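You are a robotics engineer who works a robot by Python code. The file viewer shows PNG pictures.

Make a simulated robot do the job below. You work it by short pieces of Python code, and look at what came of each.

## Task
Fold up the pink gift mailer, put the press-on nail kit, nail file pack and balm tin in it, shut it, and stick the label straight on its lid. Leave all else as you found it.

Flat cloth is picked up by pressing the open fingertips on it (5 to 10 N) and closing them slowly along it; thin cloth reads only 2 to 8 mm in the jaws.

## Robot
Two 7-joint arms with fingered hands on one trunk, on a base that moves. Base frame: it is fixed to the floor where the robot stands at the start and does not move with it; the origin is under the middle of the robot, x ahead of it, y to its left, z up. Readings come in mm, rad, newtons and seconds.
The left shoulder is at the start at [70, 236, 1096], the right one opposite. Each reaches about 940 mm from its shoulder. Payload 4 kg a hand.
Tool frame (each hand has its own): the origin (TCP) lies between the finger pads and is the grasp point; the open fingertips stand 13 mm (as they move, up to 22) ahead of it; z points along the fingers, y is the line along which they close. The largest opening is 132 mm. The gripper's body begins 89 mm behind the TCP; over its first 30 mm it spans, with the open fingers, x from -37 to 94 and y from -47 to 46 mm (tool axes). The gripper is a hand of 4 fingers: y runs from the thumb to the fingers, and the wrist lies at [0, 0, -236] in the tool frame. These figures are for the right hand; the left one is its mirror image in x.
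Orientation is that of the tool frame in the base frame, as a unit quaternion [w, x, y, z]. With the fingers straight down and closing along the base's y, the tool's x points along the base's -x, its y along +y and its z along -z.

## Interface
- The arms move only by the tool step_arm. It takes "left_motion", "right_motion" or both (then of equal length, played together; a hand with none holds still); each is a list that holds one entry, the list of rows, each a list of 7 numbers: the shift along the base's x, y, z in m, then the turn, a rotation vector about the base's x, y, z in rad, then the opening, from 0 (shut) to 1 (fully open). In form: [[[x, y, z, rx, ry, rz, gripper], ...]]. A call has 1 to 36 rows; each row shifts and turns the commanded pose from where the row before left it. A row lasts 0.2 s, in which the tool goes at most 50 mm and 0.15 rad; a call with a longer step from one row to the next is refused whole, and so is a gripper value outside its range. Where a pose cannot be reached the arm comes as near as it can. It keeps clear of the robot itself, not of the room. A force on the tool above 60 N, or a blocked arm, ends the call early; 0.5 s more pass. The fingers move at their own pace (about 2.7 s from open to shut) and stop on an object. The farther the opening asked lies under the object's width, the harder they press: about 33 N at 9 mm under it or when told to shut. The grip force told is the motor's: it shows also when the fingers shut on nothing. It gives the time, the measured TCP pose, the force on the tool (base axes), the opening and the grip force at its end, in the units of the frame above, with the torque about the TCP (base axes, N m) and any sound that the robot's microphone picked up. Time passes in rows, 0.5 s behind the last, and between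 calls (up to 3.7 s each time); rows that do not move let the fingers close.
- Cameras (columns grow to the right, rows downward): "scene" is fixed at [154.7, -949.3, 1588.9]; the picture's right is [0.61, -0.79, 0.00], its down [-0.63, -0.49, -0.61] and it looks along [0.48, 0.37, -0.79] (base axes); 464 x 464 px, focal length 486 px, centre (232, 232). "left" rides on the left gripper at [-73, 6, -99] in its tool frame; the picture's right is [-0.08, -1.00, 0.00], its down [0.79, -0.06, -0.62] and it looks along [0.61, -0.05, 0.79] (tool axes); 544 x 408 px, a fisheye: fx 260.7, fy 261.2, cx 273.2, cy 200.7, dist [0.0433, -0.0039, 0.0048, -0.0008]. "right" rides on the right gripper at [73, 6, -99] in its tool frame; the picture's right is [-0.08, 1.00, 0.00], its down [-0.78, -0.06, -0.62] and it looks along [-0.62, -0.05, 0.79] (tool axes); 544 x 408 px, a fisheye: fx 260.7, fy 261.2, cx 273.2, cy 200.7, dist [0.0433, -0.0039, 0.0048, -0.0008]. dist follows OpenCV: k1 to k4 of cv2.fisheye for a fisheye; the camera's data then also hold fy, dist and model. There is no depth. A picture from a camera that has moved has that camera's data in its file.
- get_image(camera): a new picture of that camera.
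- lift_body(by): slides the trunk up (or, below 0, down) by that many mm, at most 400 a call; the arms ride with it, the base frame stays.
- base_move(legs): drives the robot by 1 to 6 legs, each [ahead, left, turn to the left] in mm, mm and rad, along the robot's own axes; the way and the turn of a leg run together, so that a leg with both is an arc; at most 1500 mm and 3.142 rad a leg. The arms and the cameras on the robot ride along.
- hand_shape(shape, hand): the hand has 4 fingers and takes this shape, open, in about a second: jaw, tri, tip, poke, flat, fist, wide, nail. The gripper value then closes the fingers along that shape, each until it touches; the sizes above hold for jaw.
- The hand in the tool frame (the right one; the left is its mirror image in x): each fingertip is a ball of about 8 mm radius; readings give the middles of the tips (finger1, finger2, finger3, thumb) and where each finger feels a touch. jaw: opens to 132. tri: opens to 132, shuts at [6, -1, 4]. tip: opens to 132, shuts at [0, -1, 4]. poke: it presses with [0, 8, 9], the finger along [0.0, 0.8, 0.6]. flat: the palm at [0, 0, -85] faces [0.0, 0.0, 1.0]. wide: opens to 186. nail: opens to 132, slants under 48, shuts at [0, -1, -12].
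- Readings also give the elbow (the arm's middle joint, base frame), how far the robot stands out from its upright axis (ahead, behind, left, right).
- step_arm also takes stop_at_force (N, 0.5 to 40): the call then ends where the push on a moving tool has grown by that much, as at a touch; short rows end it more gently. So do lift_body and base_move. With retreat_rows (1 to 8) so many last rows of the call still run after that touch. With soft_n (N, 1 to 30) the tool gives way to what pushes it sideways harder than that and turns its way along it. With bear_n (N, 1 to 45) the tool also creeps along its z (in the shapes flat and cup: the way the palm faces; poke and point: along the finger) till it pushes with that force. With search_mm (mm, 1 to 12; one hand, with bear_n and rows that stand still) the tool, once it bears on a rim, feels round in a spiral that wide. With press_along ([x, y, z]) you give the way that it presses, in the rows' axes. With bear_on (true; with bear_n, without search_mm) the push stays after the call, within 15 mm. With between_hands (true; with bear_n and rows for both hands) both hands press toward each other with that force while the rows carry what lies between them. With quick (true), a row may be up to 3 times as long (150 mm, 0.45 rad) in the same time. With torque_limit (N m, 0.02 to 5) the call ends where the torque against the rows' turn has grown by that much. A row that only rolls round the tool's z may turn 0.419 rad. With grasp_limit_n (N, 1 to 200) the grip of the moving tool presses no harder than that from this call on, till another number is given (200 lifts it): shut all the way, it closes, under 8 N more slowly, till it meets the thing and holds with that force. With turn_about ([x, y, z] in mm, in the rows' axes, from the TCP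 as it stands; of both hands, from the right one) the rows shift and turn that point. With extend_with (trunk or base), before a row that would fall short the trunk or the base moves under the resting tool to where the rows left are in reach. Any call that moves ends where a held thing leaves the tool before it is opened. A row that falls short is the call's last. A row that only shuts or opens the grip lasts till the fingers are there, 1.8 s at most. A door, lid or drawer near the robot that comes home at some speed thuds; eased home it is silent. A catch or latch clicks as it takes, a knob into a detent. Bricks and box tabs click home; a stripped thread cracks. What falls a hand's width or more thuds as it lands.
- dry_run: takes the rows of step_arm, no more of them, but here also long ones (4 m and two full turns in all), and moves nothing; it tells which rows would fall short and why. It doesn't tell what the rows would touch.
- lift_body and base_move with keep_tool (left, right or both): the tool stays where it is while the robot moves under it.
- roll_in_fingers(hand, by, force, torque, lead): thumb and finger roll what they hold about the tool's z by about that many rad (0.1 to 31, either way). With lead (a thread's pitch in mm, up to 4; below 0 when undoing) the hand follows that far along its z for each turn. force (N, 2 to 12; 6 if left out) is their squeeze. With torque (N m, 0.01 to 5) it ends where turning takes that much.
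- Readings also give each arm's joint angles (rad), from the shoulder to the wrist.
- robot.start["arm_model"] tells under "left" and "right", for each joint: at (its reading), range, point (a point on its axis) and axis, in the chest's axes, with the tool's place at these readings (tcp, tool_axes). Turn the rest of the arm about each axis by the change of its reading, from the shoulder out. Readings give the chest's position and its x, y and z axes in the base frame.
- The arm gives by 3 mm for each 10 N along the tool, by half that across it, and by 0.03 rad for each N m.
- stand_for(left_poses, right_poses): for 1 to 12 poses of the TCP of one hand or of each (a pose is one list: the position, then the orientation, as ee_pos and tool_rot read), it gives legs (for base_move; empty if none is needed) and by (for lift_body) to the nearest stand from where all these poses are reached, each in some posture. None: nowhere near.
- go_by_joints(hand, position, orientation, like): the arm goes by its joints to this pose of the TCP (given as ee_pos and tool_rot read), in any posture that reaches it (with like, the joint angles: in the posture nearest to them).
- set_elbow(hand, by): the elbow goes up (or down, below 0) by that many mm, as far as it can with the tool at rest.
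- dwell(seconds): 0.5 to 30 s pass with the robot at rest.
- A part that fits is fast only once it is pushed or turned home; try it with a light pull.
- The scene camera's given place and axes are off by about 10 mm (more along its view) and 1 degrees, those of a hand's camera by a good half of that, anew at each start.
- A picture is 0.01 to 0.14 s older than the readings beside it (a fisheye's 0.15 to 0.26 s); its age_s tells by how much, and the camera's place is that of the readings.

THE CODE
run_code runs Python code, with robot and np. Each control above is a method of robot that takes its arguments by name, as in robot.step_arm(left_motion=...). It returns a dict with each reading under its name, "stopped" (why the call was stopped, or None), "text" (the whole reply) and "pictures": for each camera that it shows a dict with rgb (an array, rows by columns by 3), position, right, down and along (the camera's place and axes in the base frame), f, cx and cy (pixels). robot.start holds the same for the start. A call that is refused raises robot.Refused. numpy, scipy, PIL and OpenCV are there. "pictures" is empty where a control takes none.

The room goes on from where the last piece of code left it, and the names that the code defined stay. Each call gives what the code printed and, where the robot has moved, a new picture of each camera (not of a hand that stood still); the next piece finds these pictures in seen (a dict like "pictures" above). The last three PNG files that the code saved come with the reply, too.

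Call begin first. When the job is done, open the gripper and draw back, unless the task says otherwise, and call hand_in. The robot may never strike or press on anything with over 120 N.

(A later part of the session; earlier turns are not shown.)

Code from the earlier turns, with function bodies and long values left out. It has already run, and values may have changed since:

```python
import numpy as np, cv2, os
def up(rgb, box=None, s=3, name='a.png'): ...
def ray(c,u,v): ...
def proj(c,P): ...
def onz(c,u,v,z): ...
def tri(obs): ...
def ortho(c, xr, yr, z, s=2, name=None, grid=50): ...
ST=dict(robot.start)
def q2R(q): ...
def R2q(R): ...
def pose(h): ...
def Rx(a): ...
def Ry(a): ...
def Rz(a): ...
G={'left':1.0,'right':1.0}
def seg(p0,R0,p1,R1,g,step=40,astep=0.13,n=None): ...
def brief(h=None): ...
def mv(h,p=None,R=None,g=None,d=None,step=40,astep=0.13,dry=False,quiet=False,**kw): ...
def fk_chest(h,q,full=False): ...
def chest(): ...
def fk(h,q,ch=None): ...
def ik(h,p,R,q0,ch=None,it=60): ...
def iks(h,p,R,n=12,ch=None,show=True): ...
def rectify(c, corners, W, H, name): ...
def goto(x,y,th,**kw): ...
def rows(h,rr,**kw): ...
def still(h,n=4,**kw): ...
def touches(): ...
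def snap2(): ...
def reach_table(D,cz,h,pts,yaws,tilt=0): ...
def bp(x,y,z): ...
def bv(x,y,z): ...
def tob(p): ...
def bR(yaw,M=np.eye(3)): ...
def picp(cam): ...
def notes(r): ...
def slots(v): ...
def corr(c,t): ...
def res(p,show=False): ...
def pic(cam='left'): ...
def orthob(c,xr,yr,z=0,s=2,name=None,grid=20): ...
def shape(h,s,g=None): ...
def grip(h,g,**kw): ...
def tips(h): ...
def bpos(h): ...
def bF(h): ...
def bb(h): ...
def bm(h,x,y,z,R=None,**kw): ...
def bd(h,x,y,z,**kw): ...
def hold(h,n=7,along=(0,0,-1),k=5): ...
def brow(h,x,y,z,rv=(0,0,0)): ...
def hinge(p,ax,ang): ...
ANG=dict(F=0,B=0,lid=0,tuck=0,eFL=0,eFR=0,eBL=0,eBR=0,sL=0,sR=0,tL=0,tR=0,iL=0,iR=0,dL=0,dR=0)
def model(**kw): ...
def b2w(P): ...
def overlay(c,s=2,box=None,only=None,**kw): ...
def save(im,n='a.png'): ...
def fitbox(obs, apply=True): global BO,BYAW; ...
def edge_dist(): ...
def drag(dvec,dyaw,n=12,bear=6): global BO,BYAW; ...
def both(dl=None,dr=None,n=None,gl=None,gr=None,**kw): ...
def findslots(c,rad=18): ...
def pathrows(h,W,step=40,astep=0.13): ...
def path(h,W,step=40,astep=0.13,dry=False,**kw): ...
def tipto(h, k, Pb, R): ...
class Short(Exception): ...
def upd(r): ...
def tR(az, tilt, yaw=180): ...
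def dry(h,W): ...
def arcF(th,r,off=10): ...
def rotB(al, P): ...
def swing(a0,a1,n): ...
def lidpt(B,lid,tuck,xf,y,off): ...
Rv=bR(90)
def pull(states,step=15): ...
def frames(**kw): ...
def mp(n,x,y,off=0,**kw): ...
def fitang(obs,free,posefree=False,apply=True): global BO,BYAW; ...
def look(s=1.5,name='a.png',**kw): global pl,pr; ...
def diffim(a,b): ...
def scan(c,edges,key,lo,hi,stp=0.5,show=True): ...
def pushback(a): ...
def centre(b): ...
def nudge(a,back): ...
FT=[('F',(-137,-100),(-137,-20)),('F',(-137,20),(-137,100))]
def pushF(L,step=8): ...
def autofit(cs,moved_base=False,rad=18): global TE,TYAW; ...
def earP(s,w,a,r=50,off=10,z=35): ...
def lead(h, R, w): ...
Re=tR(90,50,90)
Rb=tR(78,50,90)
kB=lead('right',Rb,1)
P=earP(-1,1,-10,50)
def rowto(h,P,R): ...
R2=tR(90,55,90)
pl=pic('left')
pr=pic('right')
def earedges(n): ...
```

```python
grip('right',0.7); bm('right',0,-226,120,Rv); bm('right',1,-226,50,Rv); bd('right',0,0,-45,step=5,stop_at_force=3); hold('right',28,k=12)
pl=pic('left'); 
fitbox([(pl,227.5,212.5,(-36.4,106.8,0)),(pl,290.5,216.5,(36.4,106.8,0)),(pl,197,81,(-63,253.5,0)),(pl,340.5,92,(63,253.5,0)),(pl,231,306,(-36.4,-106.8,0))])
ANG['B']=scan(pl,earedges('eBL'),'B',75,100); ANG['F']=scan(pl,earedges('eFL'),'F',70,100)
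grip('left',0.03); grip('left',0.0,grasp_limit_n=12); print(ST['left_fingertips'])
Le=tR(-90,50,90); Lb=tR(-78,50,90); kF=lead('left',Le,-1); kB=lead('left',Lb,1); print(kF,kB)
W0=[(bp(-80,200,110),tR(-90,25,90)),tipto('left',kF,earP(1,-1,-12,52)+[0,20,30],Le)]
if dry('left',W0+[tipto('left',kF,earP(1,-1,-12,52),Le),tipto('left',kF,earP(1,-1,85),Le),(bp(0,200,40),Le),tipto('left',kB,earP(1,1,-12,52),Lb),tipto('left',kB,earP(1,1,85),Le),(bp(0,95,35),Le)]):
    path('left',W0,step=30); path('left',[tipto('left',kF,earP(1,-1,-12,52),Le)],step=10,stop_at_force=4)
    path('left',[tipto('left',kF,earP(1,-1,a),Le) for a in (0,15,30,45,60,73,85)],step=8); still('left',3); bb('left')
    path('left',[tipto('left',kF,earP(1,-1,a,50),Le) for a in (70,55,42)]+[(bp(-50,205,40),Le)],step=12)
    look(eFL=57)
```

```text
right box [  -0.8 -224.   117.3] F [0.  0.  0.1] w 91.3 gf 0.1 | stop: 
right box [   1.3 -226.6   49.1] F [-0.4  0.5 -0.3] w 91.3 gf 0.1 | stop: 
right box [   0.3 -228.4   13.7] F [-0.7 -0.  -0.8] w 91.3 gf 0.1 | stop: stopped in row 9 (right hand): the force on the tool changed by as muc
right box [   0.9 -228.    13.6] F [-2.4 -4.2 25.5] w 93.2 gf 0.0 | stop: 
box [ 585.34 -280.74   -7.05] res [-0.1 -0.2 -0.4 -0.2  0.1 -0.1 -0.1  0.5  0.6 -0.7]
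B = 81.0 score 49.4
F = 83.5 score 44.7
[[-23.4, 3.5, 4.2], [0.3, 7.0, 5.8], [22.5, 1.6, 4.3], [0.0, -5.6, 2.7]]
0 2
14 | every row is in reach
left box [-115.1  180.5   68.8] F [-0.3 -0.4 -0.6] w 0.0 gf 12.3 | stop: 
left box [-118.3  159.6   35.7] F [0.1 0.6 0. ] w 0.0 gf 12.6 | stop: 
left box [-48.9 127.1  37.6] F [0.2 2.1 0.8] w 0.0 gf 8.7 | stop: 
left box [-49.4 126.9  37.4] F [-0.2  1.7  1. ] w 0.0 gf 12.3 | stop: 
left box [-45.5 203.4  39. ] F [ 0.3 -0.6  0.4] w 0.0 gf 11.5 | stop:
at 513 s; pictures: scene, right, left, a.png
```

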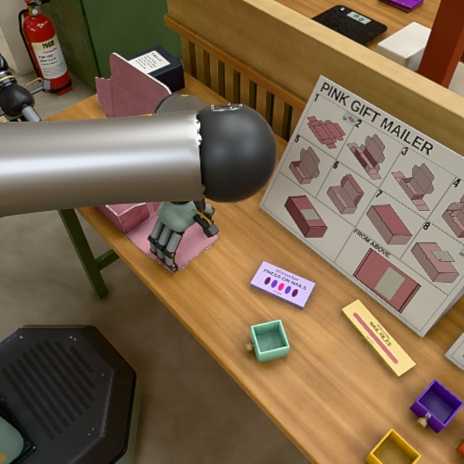

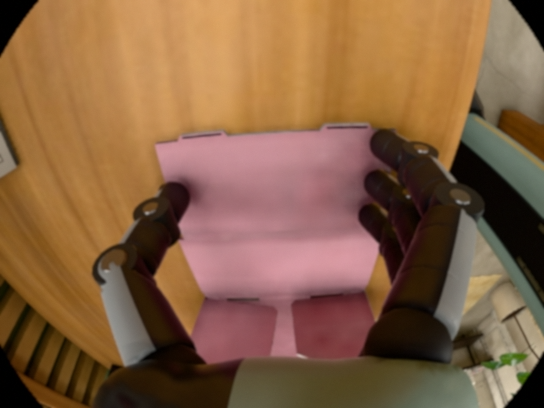

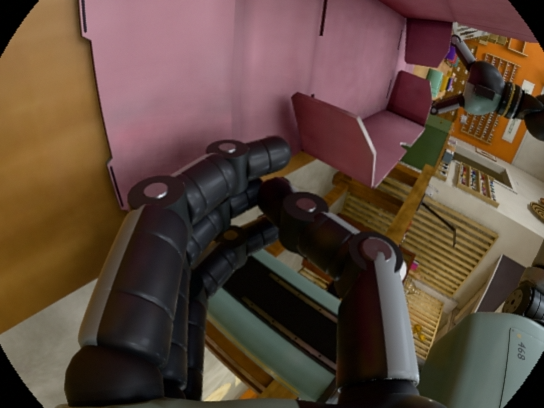

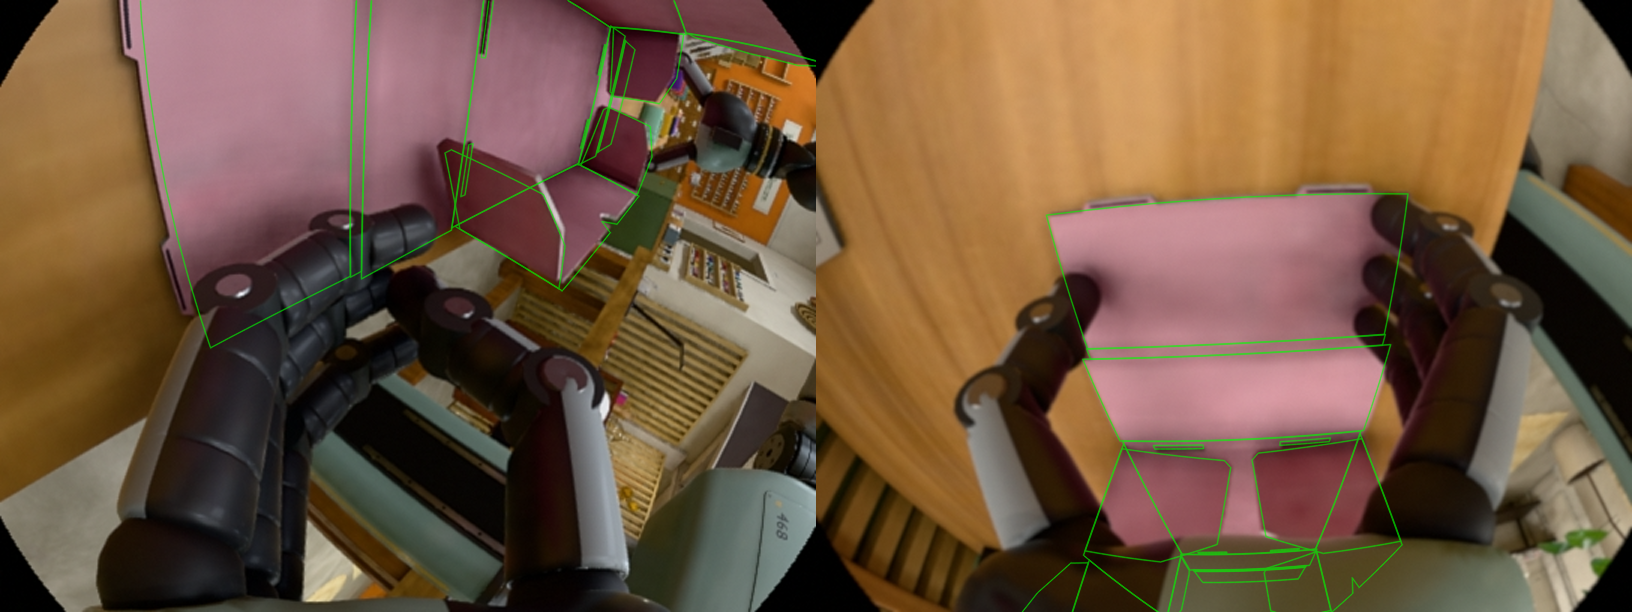

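```python
ANG['eFL']=54; ANG['F']=86
P=earP(1,1,-10,50)
path('left',[tipto('left',kB,[P[0],203,40],Lb)],step=25,stop_at_force=5)
path('left',[tipto('left',kB,P,Lb)],step=10,stop_at_force=4)
ANG['B']=89
path('left',[tipto('left',kB,earP(1,1,a),tR(-78-12*min(1,a/60),50,90)) for a in (0,15,30,45,60,73,86)],step=8); still('left',3); bb('left')
L2_=tR(-90,55,90)
path('left',[tipto('left',kB,earP(1,1,a,50),Le) for a in (70,55,42)]+[(bp(40,195,38),Le),rowto('left',(0,185,35),L2_)],step=12)
look(eBL=57)
```

```text
left box [113.  213.1  42.3] F [ 0.6 -0.1 -0.5] w 0.0 gf 12.2 | stop: 
left box [114.4 166.9  35.6] F [-0.9 -0.5  0.7] w 0.0 gf 11.9 | stop: 
left box [ 41.2 126.7  34.7] F [0.1 2.1 0.1] w 0.0 gf 8.0 | stop: 
left box [ 41.2 126.6  34.7] F [0.2 1.2 0.2] w 0.0 gf 12.4 | stop: 
left box [  1.8 187.5  38. ] F [ 0.4  0.  -0.3] w 0.0 gf 12.1 | stop:
at 532 s; pictures: scene, left, a.png
```

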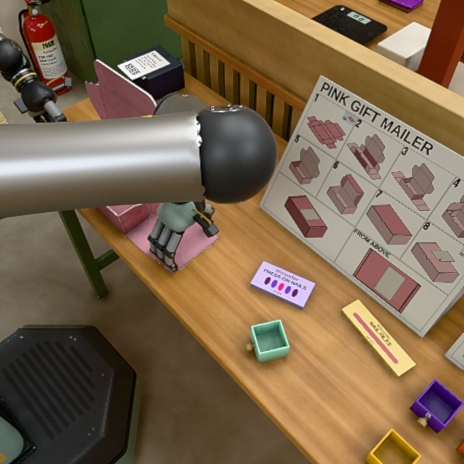

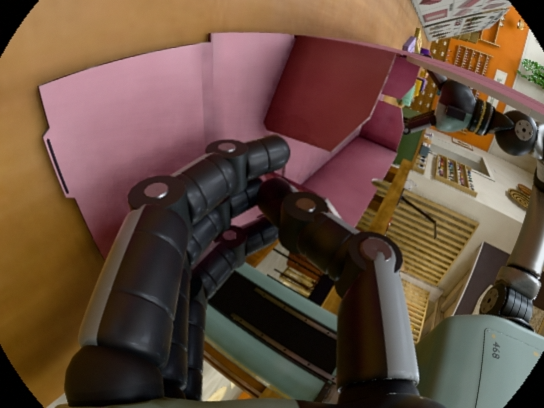

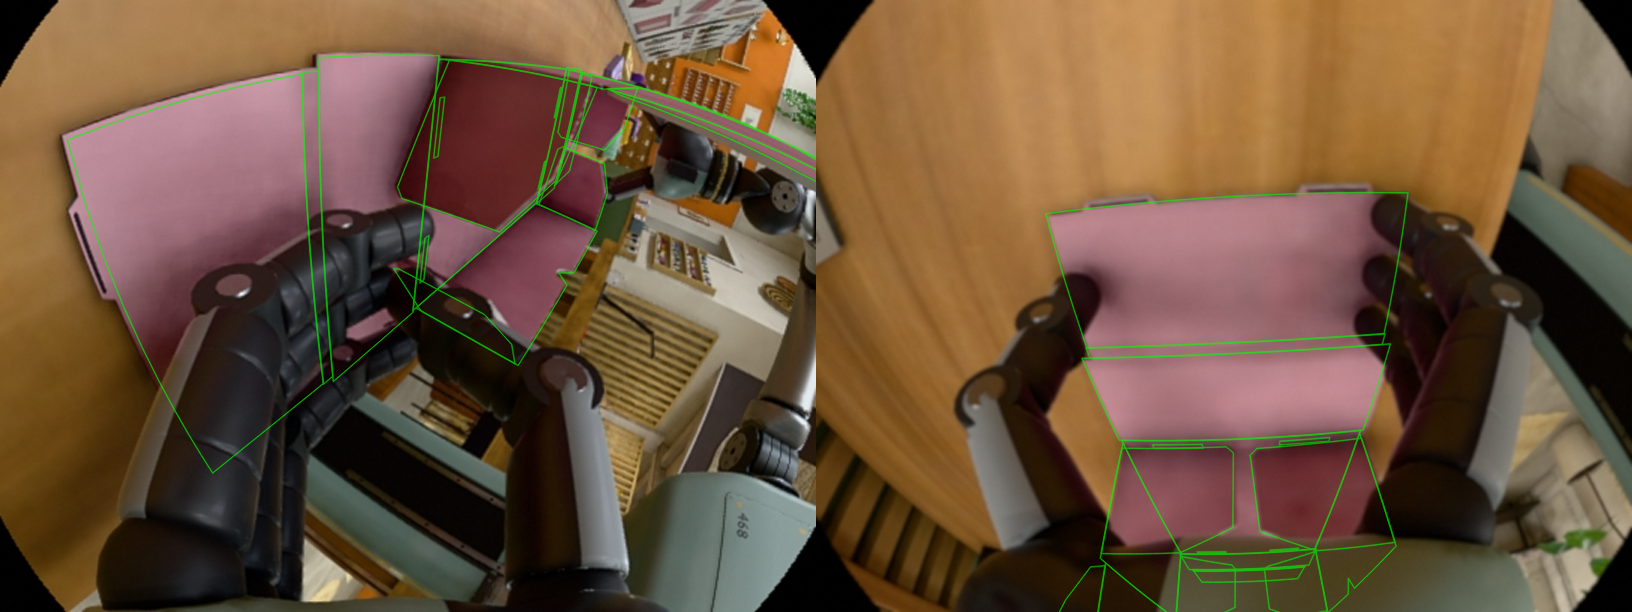

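```python
path('left',[rowto('left',(0,170,35),L2_)],step=15)
path('left',[rowto('left',(0,92,35),L2_)],step=5,stop_at_force=8); still('left',3); bb('left'); print(tips('left'),ST.get('left_touch'))
path('left',[rowto('left',(0,165,35),L2_)],step=6)
path('left',[(bp(0,215,70),tR(-90,25,90)),(bp(-5,200,130),Rv)]); grip('left',1.0,grasp_limit_n=200)
pl=pic('left')
for n in('eFL','eBL'): ANG[n]=88
for it in range(2):
    ANG['F']=scan(pl,FT,'F',70,100,show=it); ANG['B']=scan(pl,[('eBR',(132,-150),(119,-175)),('dL',(165,141),(197,161))],'B',75,100,show=it)
    for n in('eFL','eBL'): ANG[n]=scan(pl,earedges(n),n,70,110,show=it)
save(overlay(pl,3.5,(130,60,430,360)))
```

```text
left box [  0.3 171.8  36.3] F [-0.3 -0.1 -0.3] w 0.0 gf 11.8 | stop: 
left box [-1.8 95.1 40. ] F [ 0.7  0.9 -0.6] w 0.0 gf 8.6 | stop: 
left box [-1.7 95.  39.6] F [0.4 1.4 0.2] w 0.0 gf 12.4 | stop: 
[[ 22.1  93.3  35.6]
 [ -1.9  94.1  28.3]
 [-25.2  92.6  35.9]
 [ -2.1  89.6  42. ]] [[-28.7, -0.3, 13.5], None, [28.1, 0.5, 12.5], None]
left box [  2.6 167.3  38. ] F [ 0.  -0.1  0.7] w 0.0 gf 12.1 | stop: 
left box [ -6.4 199.4 129.5] F [-0.3 -0.4 -0.7] w 0.0 gf 12.0 | stop: 
F = 84.5 score 25.5
B = 89.0 score 14.4
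eFL = 86.5 score 51.2
eBL = 83.5 score 45.3
at 548 s; pictures: scene, left, a.png
```

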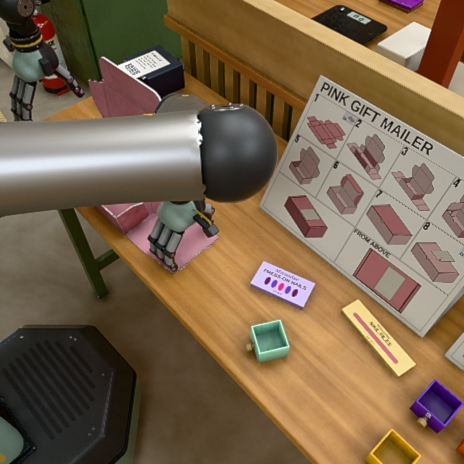

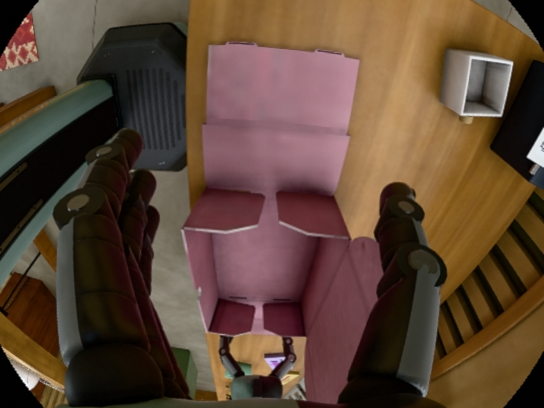

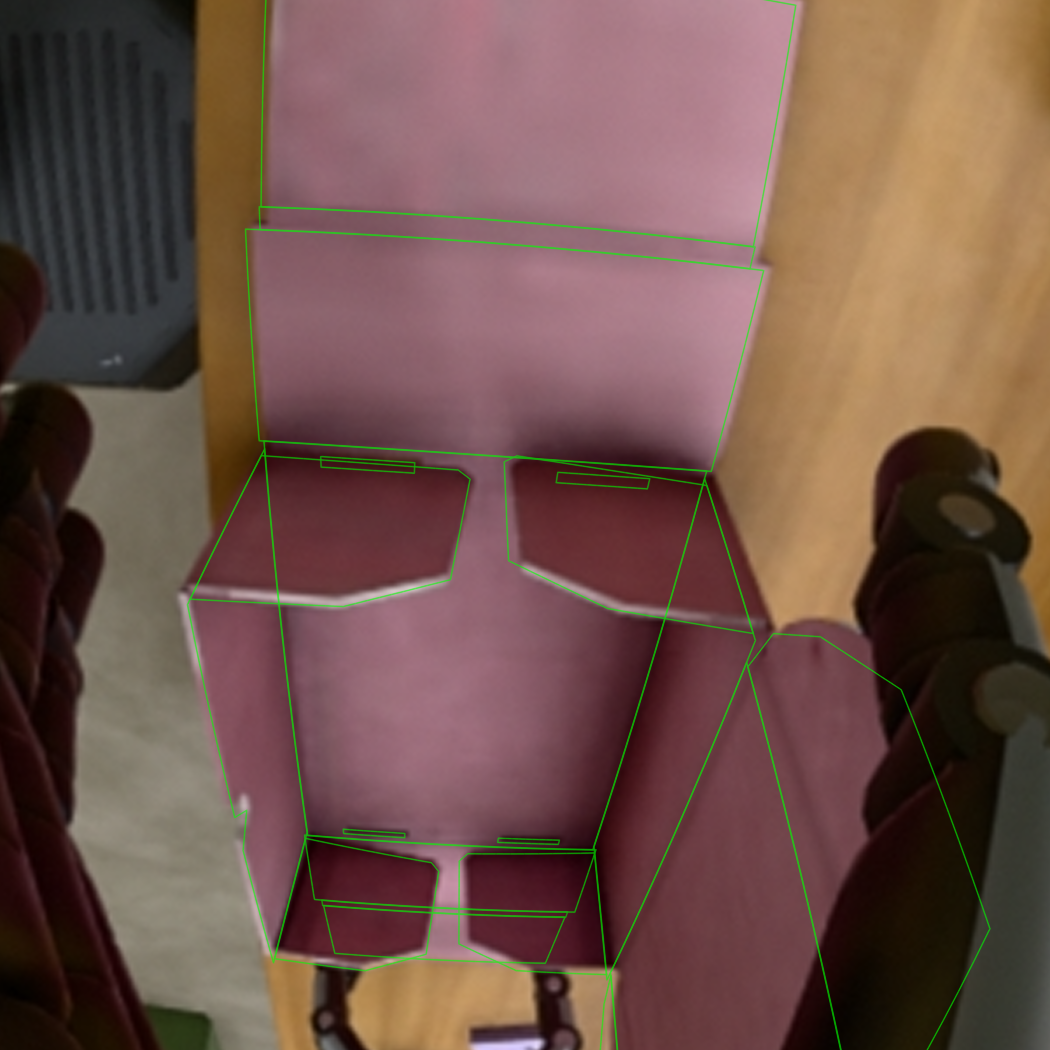

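```python
ANG.update(B=84,F=84,eBL=86)
bd('right',0,0,35); grip('right',0.55)
Rh=tR(90,35,270)   # thumb outside, camera toward the robot
print(Rh.round(2))
W=[(bp(-10,-260,110),Rv),(bp(-20,-265,110),bR(45)),(bp(-30,-270,100),bR(0)),tipto('right',3,(-30,-285,45),Rh)]
def arcS(s,a,r,off=10,x=0):
    a=np.radians(a); return np.array([x,s*(113.5+r*np.cos(a)+off*np.sin(a)),r*np.sin(a)-off*np.cos(a)])
ok=dry('right',W+[tipto('right',3,(-30,-235,10),Rh),tipto('right',3,arcS(-1,60,125),tR(90,20,270)),tipto('right',3,arcS(-1,100,115),bR(0)),tipto('right',3,(0,-55,70),bR(0))])
if ok: path('right',W)
grip('left',0.4); path('left',[(bp(-74,120,135),Rv),(bp(-74,15,120),Rv),(bp(-74,15,54),Rv)],step=30)
look()
```

```text
right box [  -2.7 -224.9   34.5] F [ 0.2 -0.3  0.4] w 92.4 gf 0.2 | stop: stopped in row 1 (right hand): the held thing left the tool; the comma
[[-0.99  0.1   0.07]
 [ 0.12  0.81  0.57]
 [ 0.    0.57 -0.82]]
12 | every row is in reach
right box [ -29.2 -249.    74.2] F [-0.9  0.5  0.5] w 72.3 gf 0.0 | stop: 
left box [-74.2  15.4  53. ] F [-0.1 -0.7  0.3] w 52.7 gf 0.2 | stop:
at 562 s; pictures: scene, right, left, a.png
```

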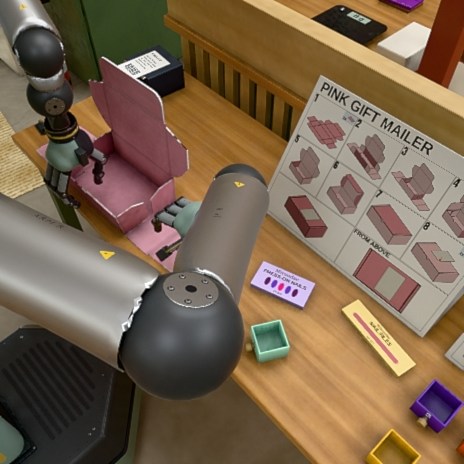

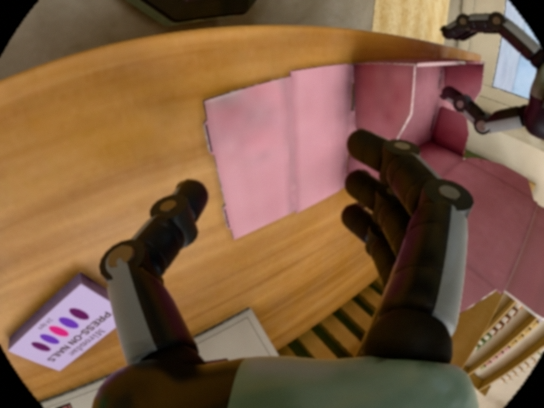

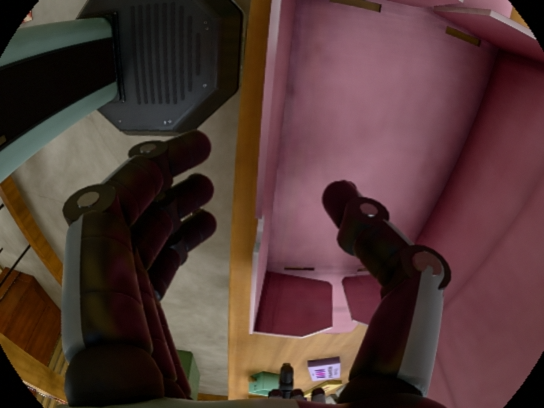

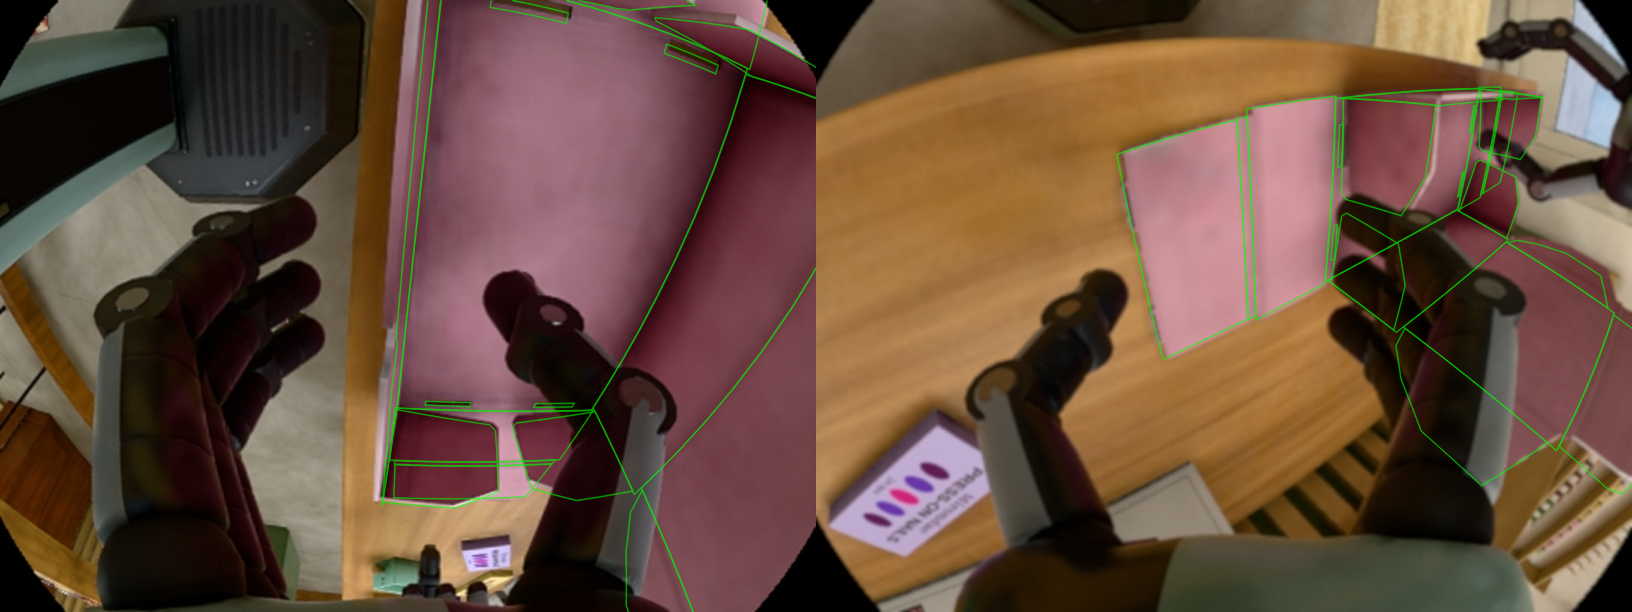

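```python
grip('left',0.12); grip('left',0.0,grasp_limit_n=15); bb('left')
PIN=bpos('left')
def tipbox(h,a0,a1,n=4): path(h,[(bp(*rotB(a,PIN)),tR(0,-0.8*a,90)) for a in np.linspace(a0,a1,n+1)[1:]],step=10)
tipbox('left',0,20)
path('right',[tipto('right',3,(-30,-278,12),Rh)],step=10,stop_at_force=3)
pr=pic('right'); up(pr['rgb'],None,2)
```

```text
left box [-74.3  15.3  53. ] F [-0.2 -0.   0.2] w 0.0 gf 15.3 | stop: 
left box [-45.6  14.5  98.6] F [-0.6  0.2  0.5] w 0.0 gf 15.4 | stop: 
right box [ -30.5 -242.3   39.9] F [-0.1 -0.3  0.1] w 72.3 gf 0.1 | stop:
at 569 s; pictures: scene, right, left, a.png
```

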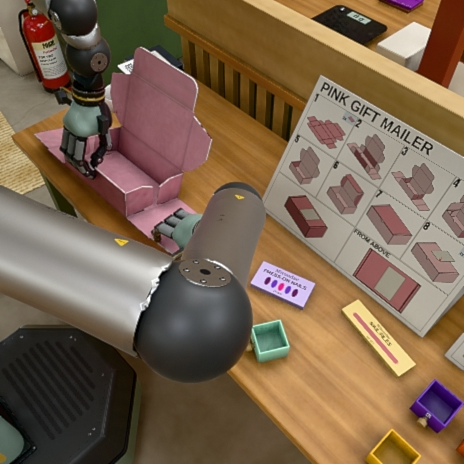

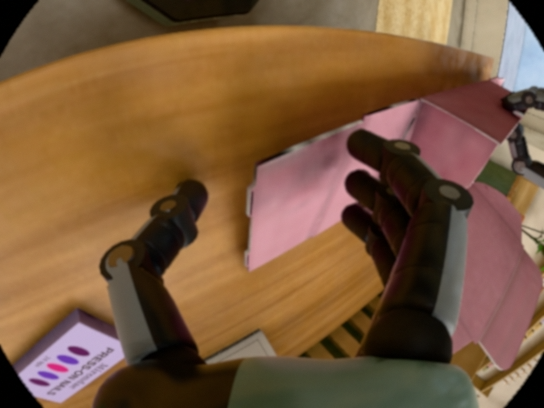

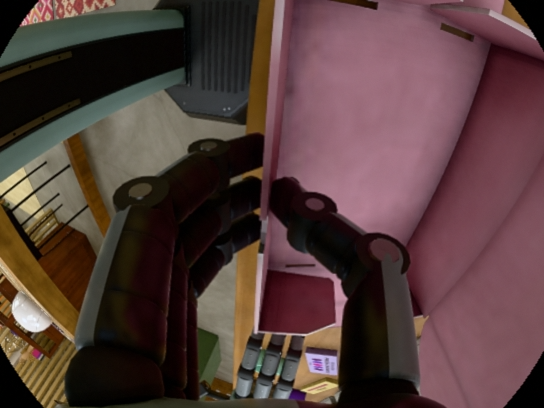

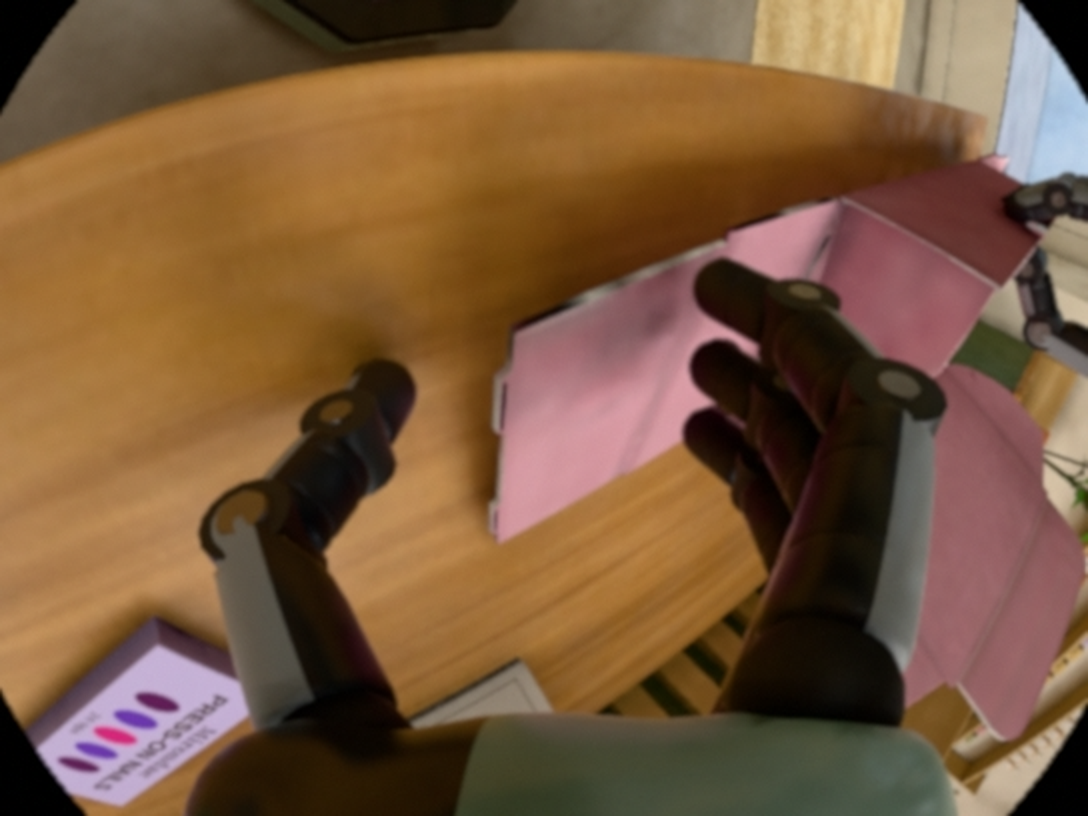

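```python
path('right',[tipto('right',3,(-30,-236,12),Rh)],step=8,stop_at_force=3)
tipbox('left',20,0); still('left',3); bb('left')
grip('left',0.45,grasp_limit_n=200)
path('left',[(bp(-74,15,100),Rv),(bp(-3,40,100),Rv)],step=25)
look(sR=8)
```

```text
right box [ -29.7 -202.1   42.4] F [-0.1 -0.4  0.8] w 72.3 gf 0.0 | stop: 
left box [-77.6  15.   54.2] F [-0.6 -1.   2.6] w 0.0 gf 14.7 | stop: 
left box [-77.4  15.3  54.1] F [-0.4 -0.2  2. ] w 0.0 gf 15.1 | stop: 
left box [ -1.3  39.6 100.4] F [-0.1 -0.1  0.2] w 57.9 gf 0.1 | stop:
at 577 s; pictures: scene, right, left, a.png
```

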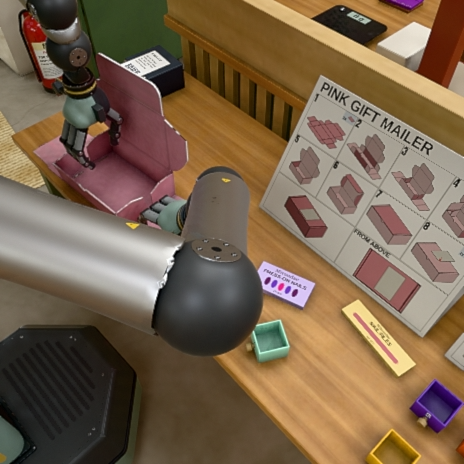

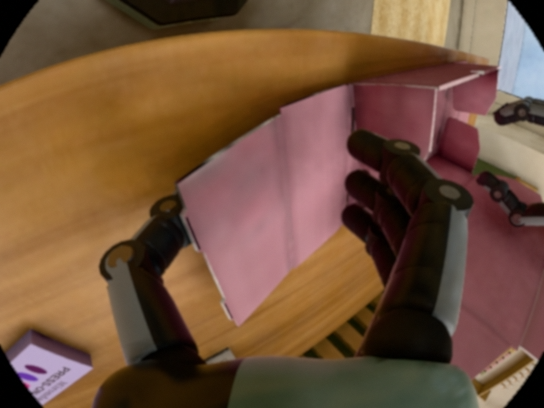

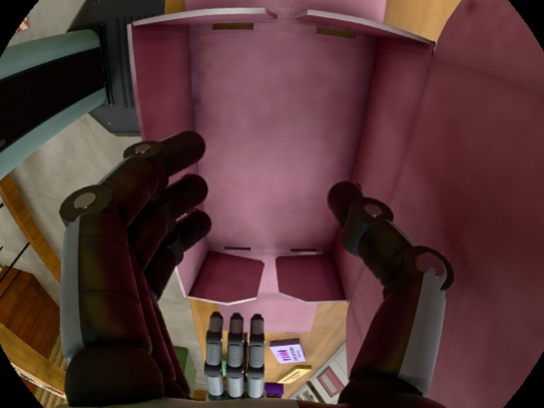

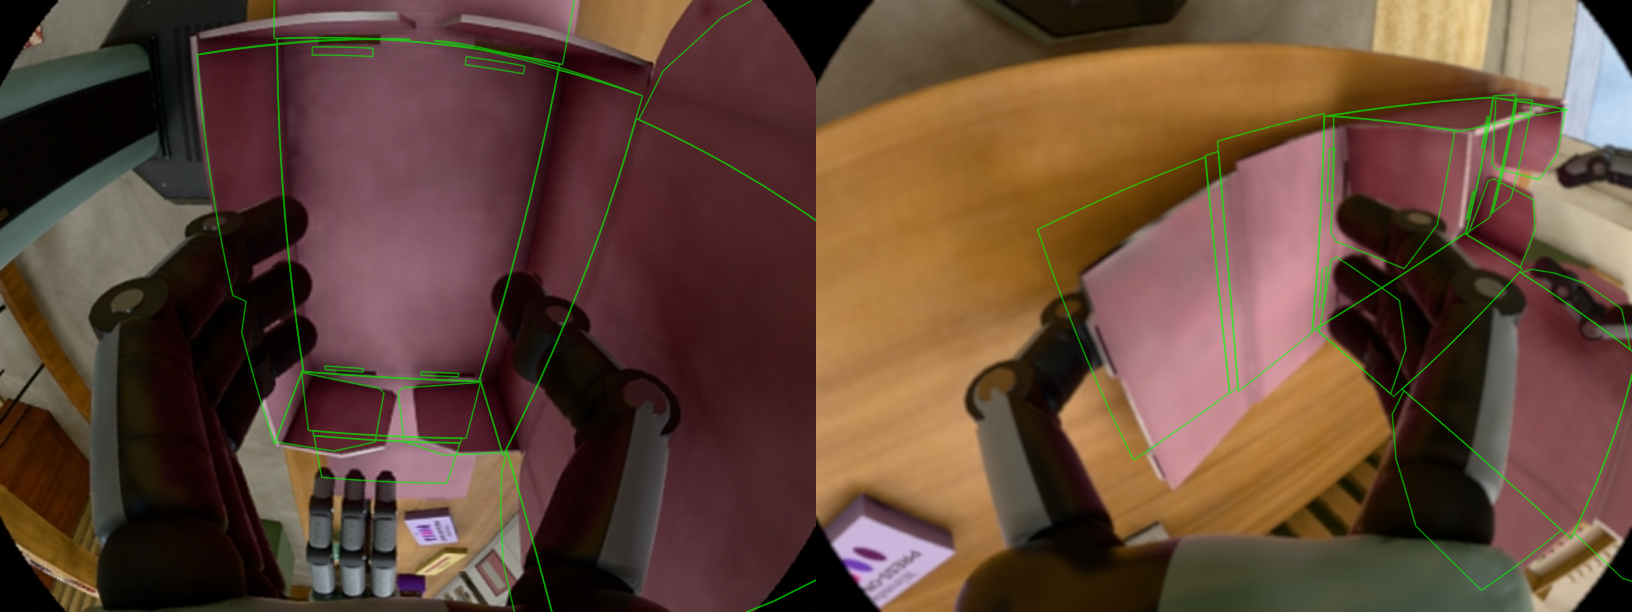

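```python
bm('left',3,45,40,Rv); bd('left',0,0,-35,step=5,stop_at_force=5); hold('left',22,k=10); print(tips('left'))
look(sR=8,s=1.6)
```

```text
left box [ 2.7 45.9 40.1] F [0.  0.5 0.6] w 57.9 gf 0.1 | stop: 
left box [ 1.5 45.1 15.2] F [0.1 0.3 1.3] w 58.5 gf 0.2 | stop: stopped in row 7 (left hand): the force on the tool changed by as much
left box [ 2.5 45.  16.2] F [-0.6  2.  19.9] w 59.2 gf 0.1 | stop: 
[[-34.6  67.5  12.1]
 [-35.1  44.9  11.5]
 [-34.1  21.6  11.1]
 [ 41.6  45.2  12.4]]
at 582 s; pictures: scene, left, a.png
```

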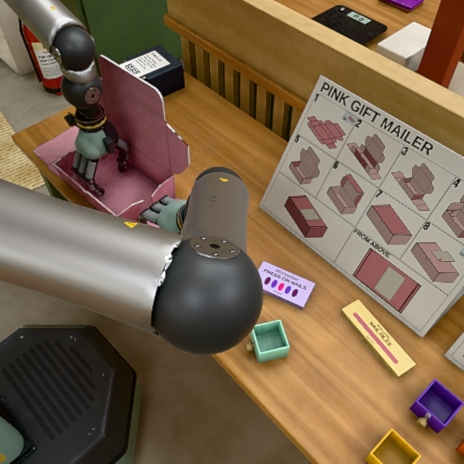

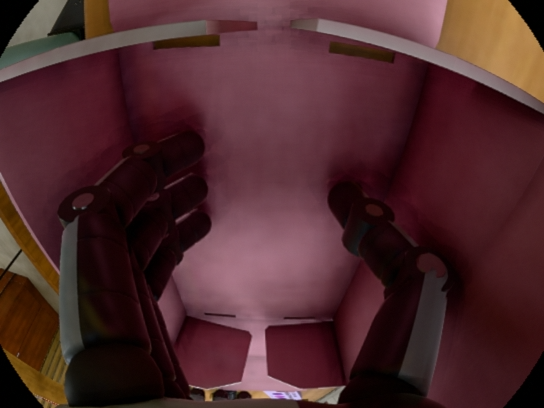

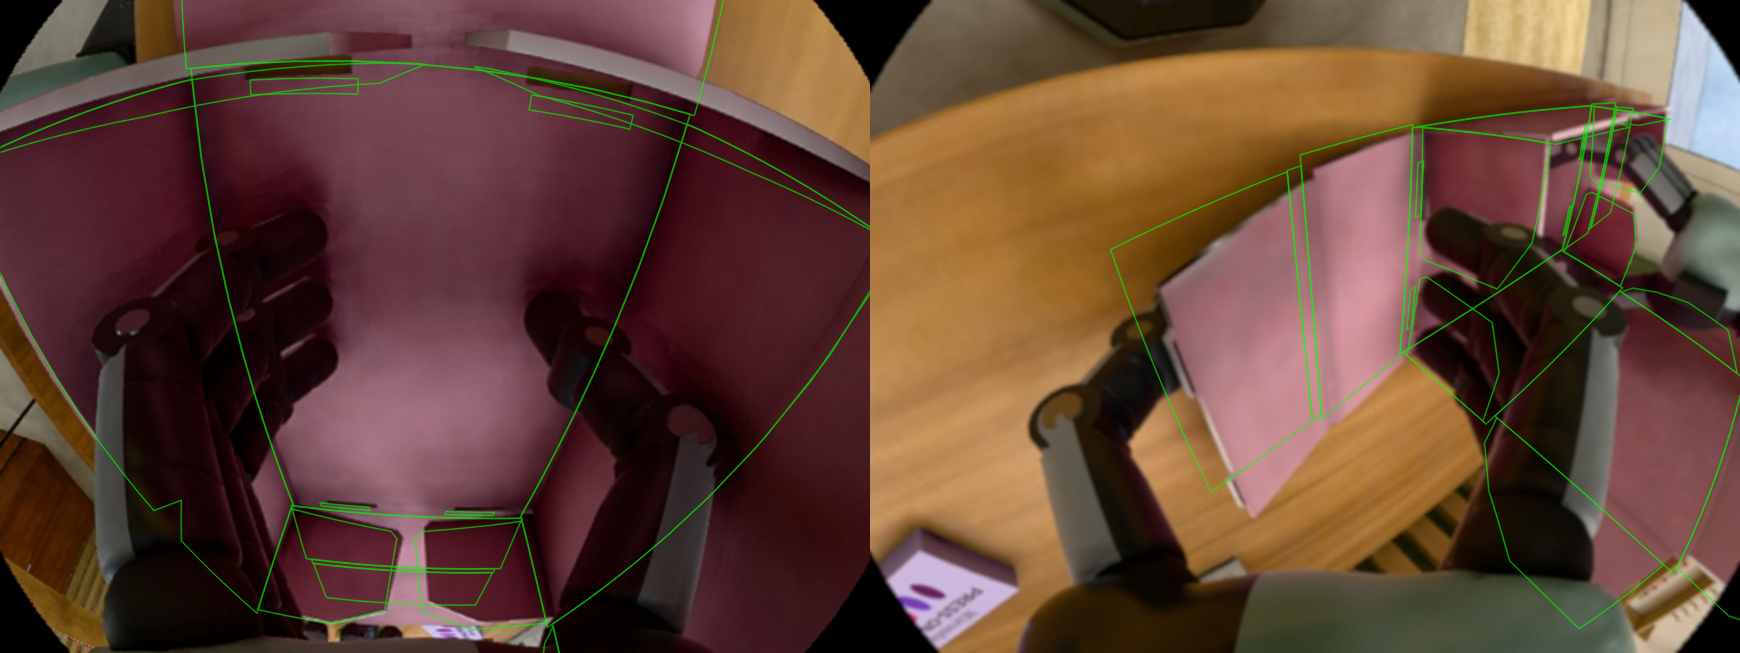

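```python
fitbox([(pl,186.5,42,(-36.4,106.8,0)),(pl,362,53,(36.4,106.8,0)),(pl,220.5,314.5,(-36.4,-106.8,0)),(pl,300,317.5,(36.4,-106.8,0))])
print(tips('right')[3])
def sideP(s,sa,t,i,yf=238,off=10,x=0):
    n='L' if s>0 else 'R'
    return mp('i'+n,x,s*yf,-off,**{'s'+n:sa,'t'+n:t,'i'+n:i})
def lift_side(h,s,L,step=10):
    W=[tipto(h,3,sideP(s,sa,t,i,x=x),tR(-90*s,tl,270)) for sa,t,i,tl,x in L]
    path(h,W,step=step); still(h,3); bb(h); print(ST.get(h+'_touch'))
lift_side('right',-1,[(10,3,3,35,-28),(20,5,5,35,-24),(32,6,6,33,-20),(45,6,6,28,-15),(58,6,6,22,-10)])
look(sR=58,tR=6,iR=6)
```

```text
box [ 587.93 -275.05   -5.22] res [-1.3  0.4  1.5 -0.  -0.  -0.1 -0.2 -0.3]
[ -40.1 -242.7   13.7]
right box [ -10.3 -137.2  127.9] F [-0.7 -0.9 -0.6] w 72.3 gf 0.1 | stop: 
right box [  -7.1 -137.1  126.3] F [-0.3 -1.   0.2] w 71.0 gf 0.0 | stop: 
[None, None, None, [-0.3, -37.1, 3.9]]
at 588 s; pictures: scene, right, a.png
```

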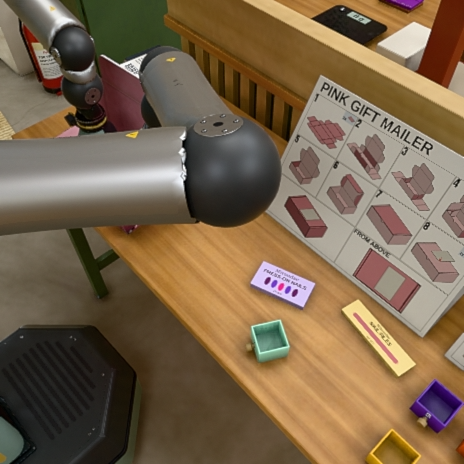

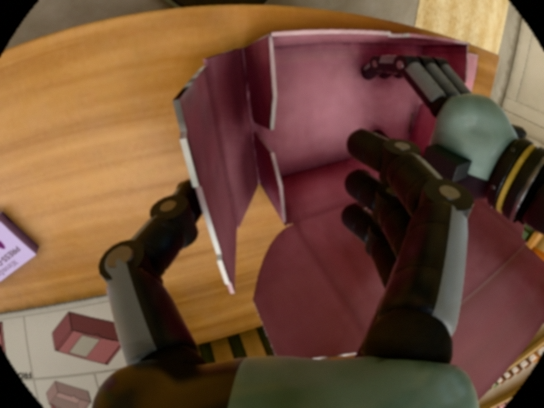

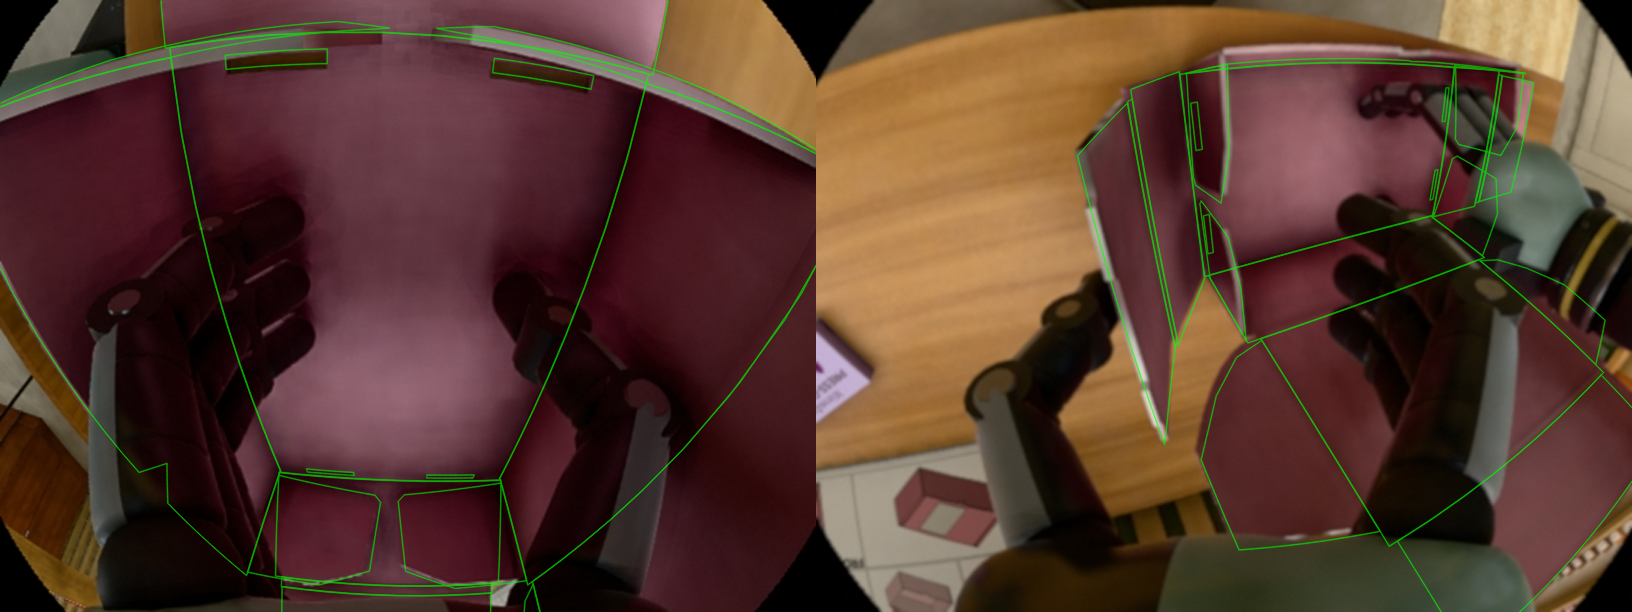

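```python
ANG['F']=scan(pr,FT,'F',70,100)
lift_side('right',-1,[(70,6,6,22,-6),(80,6,6,22,-3),(90,7,7,22,0)])
look(sR=90,tR=7,iR=7,name='a.png')
G['right']=0.35
lift_side('right',-1,[(91,13,13,22,0),(91,20,20,22,0),(91,28,28,22,0)],step=6)
look(sR=91,tR=28,iR=28,name='b.png')
```

```text
F = 80.5 score 40.7
right box [ -0.3 -69.  145.1] F [ 0.8 -1.4 -0.3] w 70.6 gf 0.1 | stop: 
right box [ -0.3 -69.1 145.4] F [-0.  -0.6  0.4] w 72.4 gf 0.0 | stop: 
[None, None, None, [-0.1, -37.5, 9.0]]
  ! right hand out of reach, approached as far as the arm can: row 6 (row 6: the arm would meet the other arm; short by 5.0 mm and 0.0 rad)
Traceback (most recent call last):
  File "code73", line 9, in lift_side
    path(h,W,step=step); still(h,3); bb(h); print(ST.get(h+'_touch'))
    ~~~~^^^^^^^^^^^^^^^
  File "code35", line 13, in path
    r=rows(h,rr[i:i+36],**kw)
  File "code14", line 2, in rows
    def rows(h,rr,**kw): return upd(robot.step_arm(**{h+'_motion':[rr]},**kw))
                                ~~~^^^^^^^^^^^^^^^^^^^^^^^^^^^^^^^^^^^^^^^^^^^
  File "code36", line 9, in upd
    if STRICT and 'out of reach' in r['text']: raise Short('fell short')
                                               ^^^^^^^^^^^^^^^^^^^^^^^^^
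Short: fell short
at 592 s; pictures: scene, right, a.png
```

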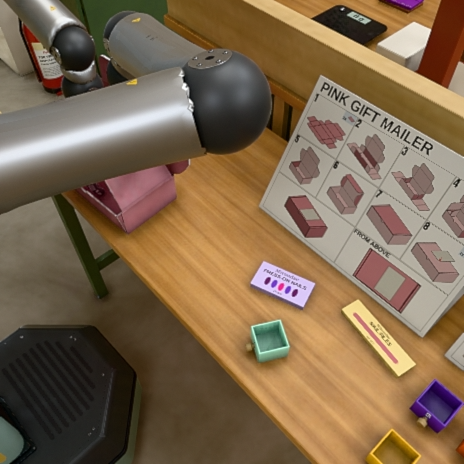

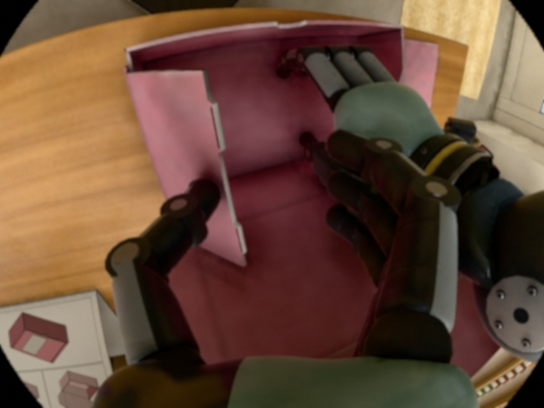

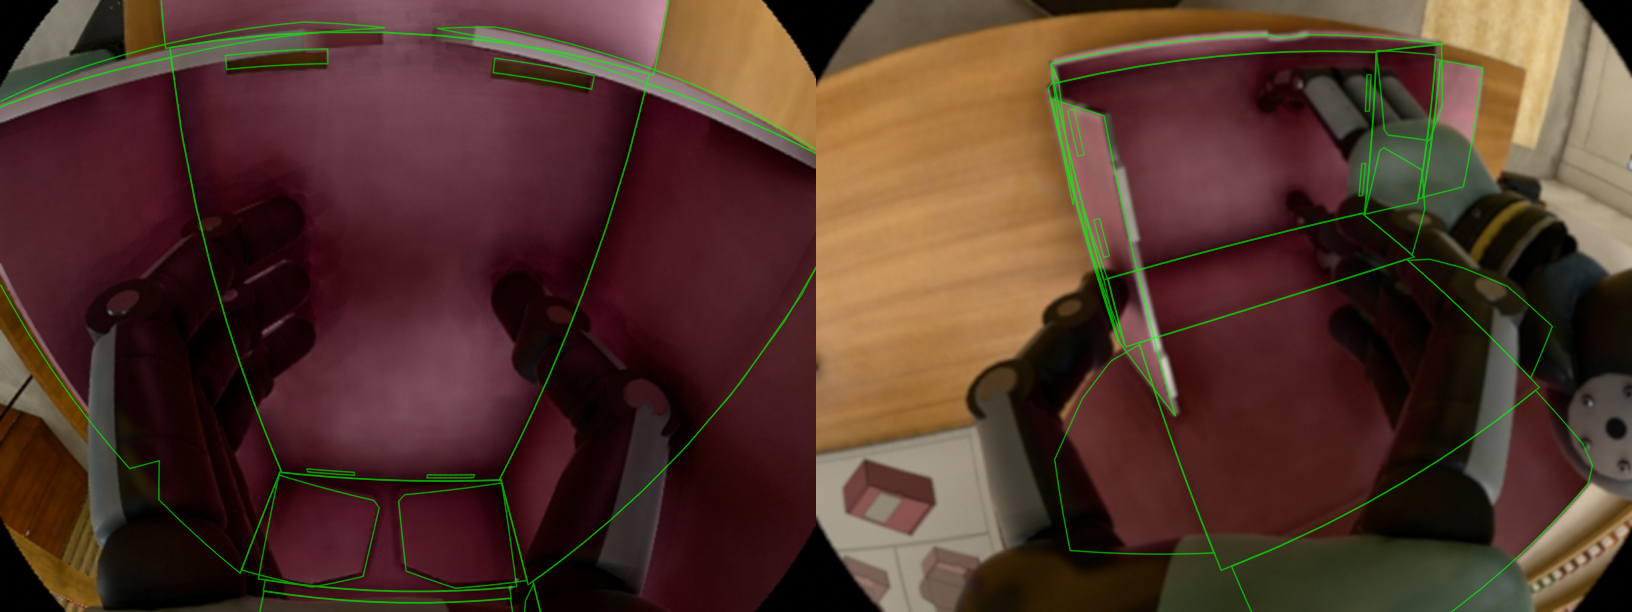

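```python
lift_side('right',-1,[(90,7,7,22,0),(75,4,4,22,-3),(60,3,3,22,-5),(48,3,3,22,-5)],step=12)
pr=pic('right')
def tipedge(n,s): return [('i'+n,(-60,s*253.5),(60,s*253.5))]
ANG.update(tR=4,iR=4); ANG['sR']=scan(pr,tipedge('R',-1),'sR',40,90)
look()
```

```text
right box [  -6.  -169.   107.1] F [ 0.  -0.5 -0.1] w 46.6 gf 0.0 | stop: 
right box [  -5.9 -168.8  107.4] F [-0.2 -0.  -0. ] w 46.6 gf 0.0 | stop: 
None
sR = 62.5 score 41.8
at 596 s; pictures: scene, right, a.png
```

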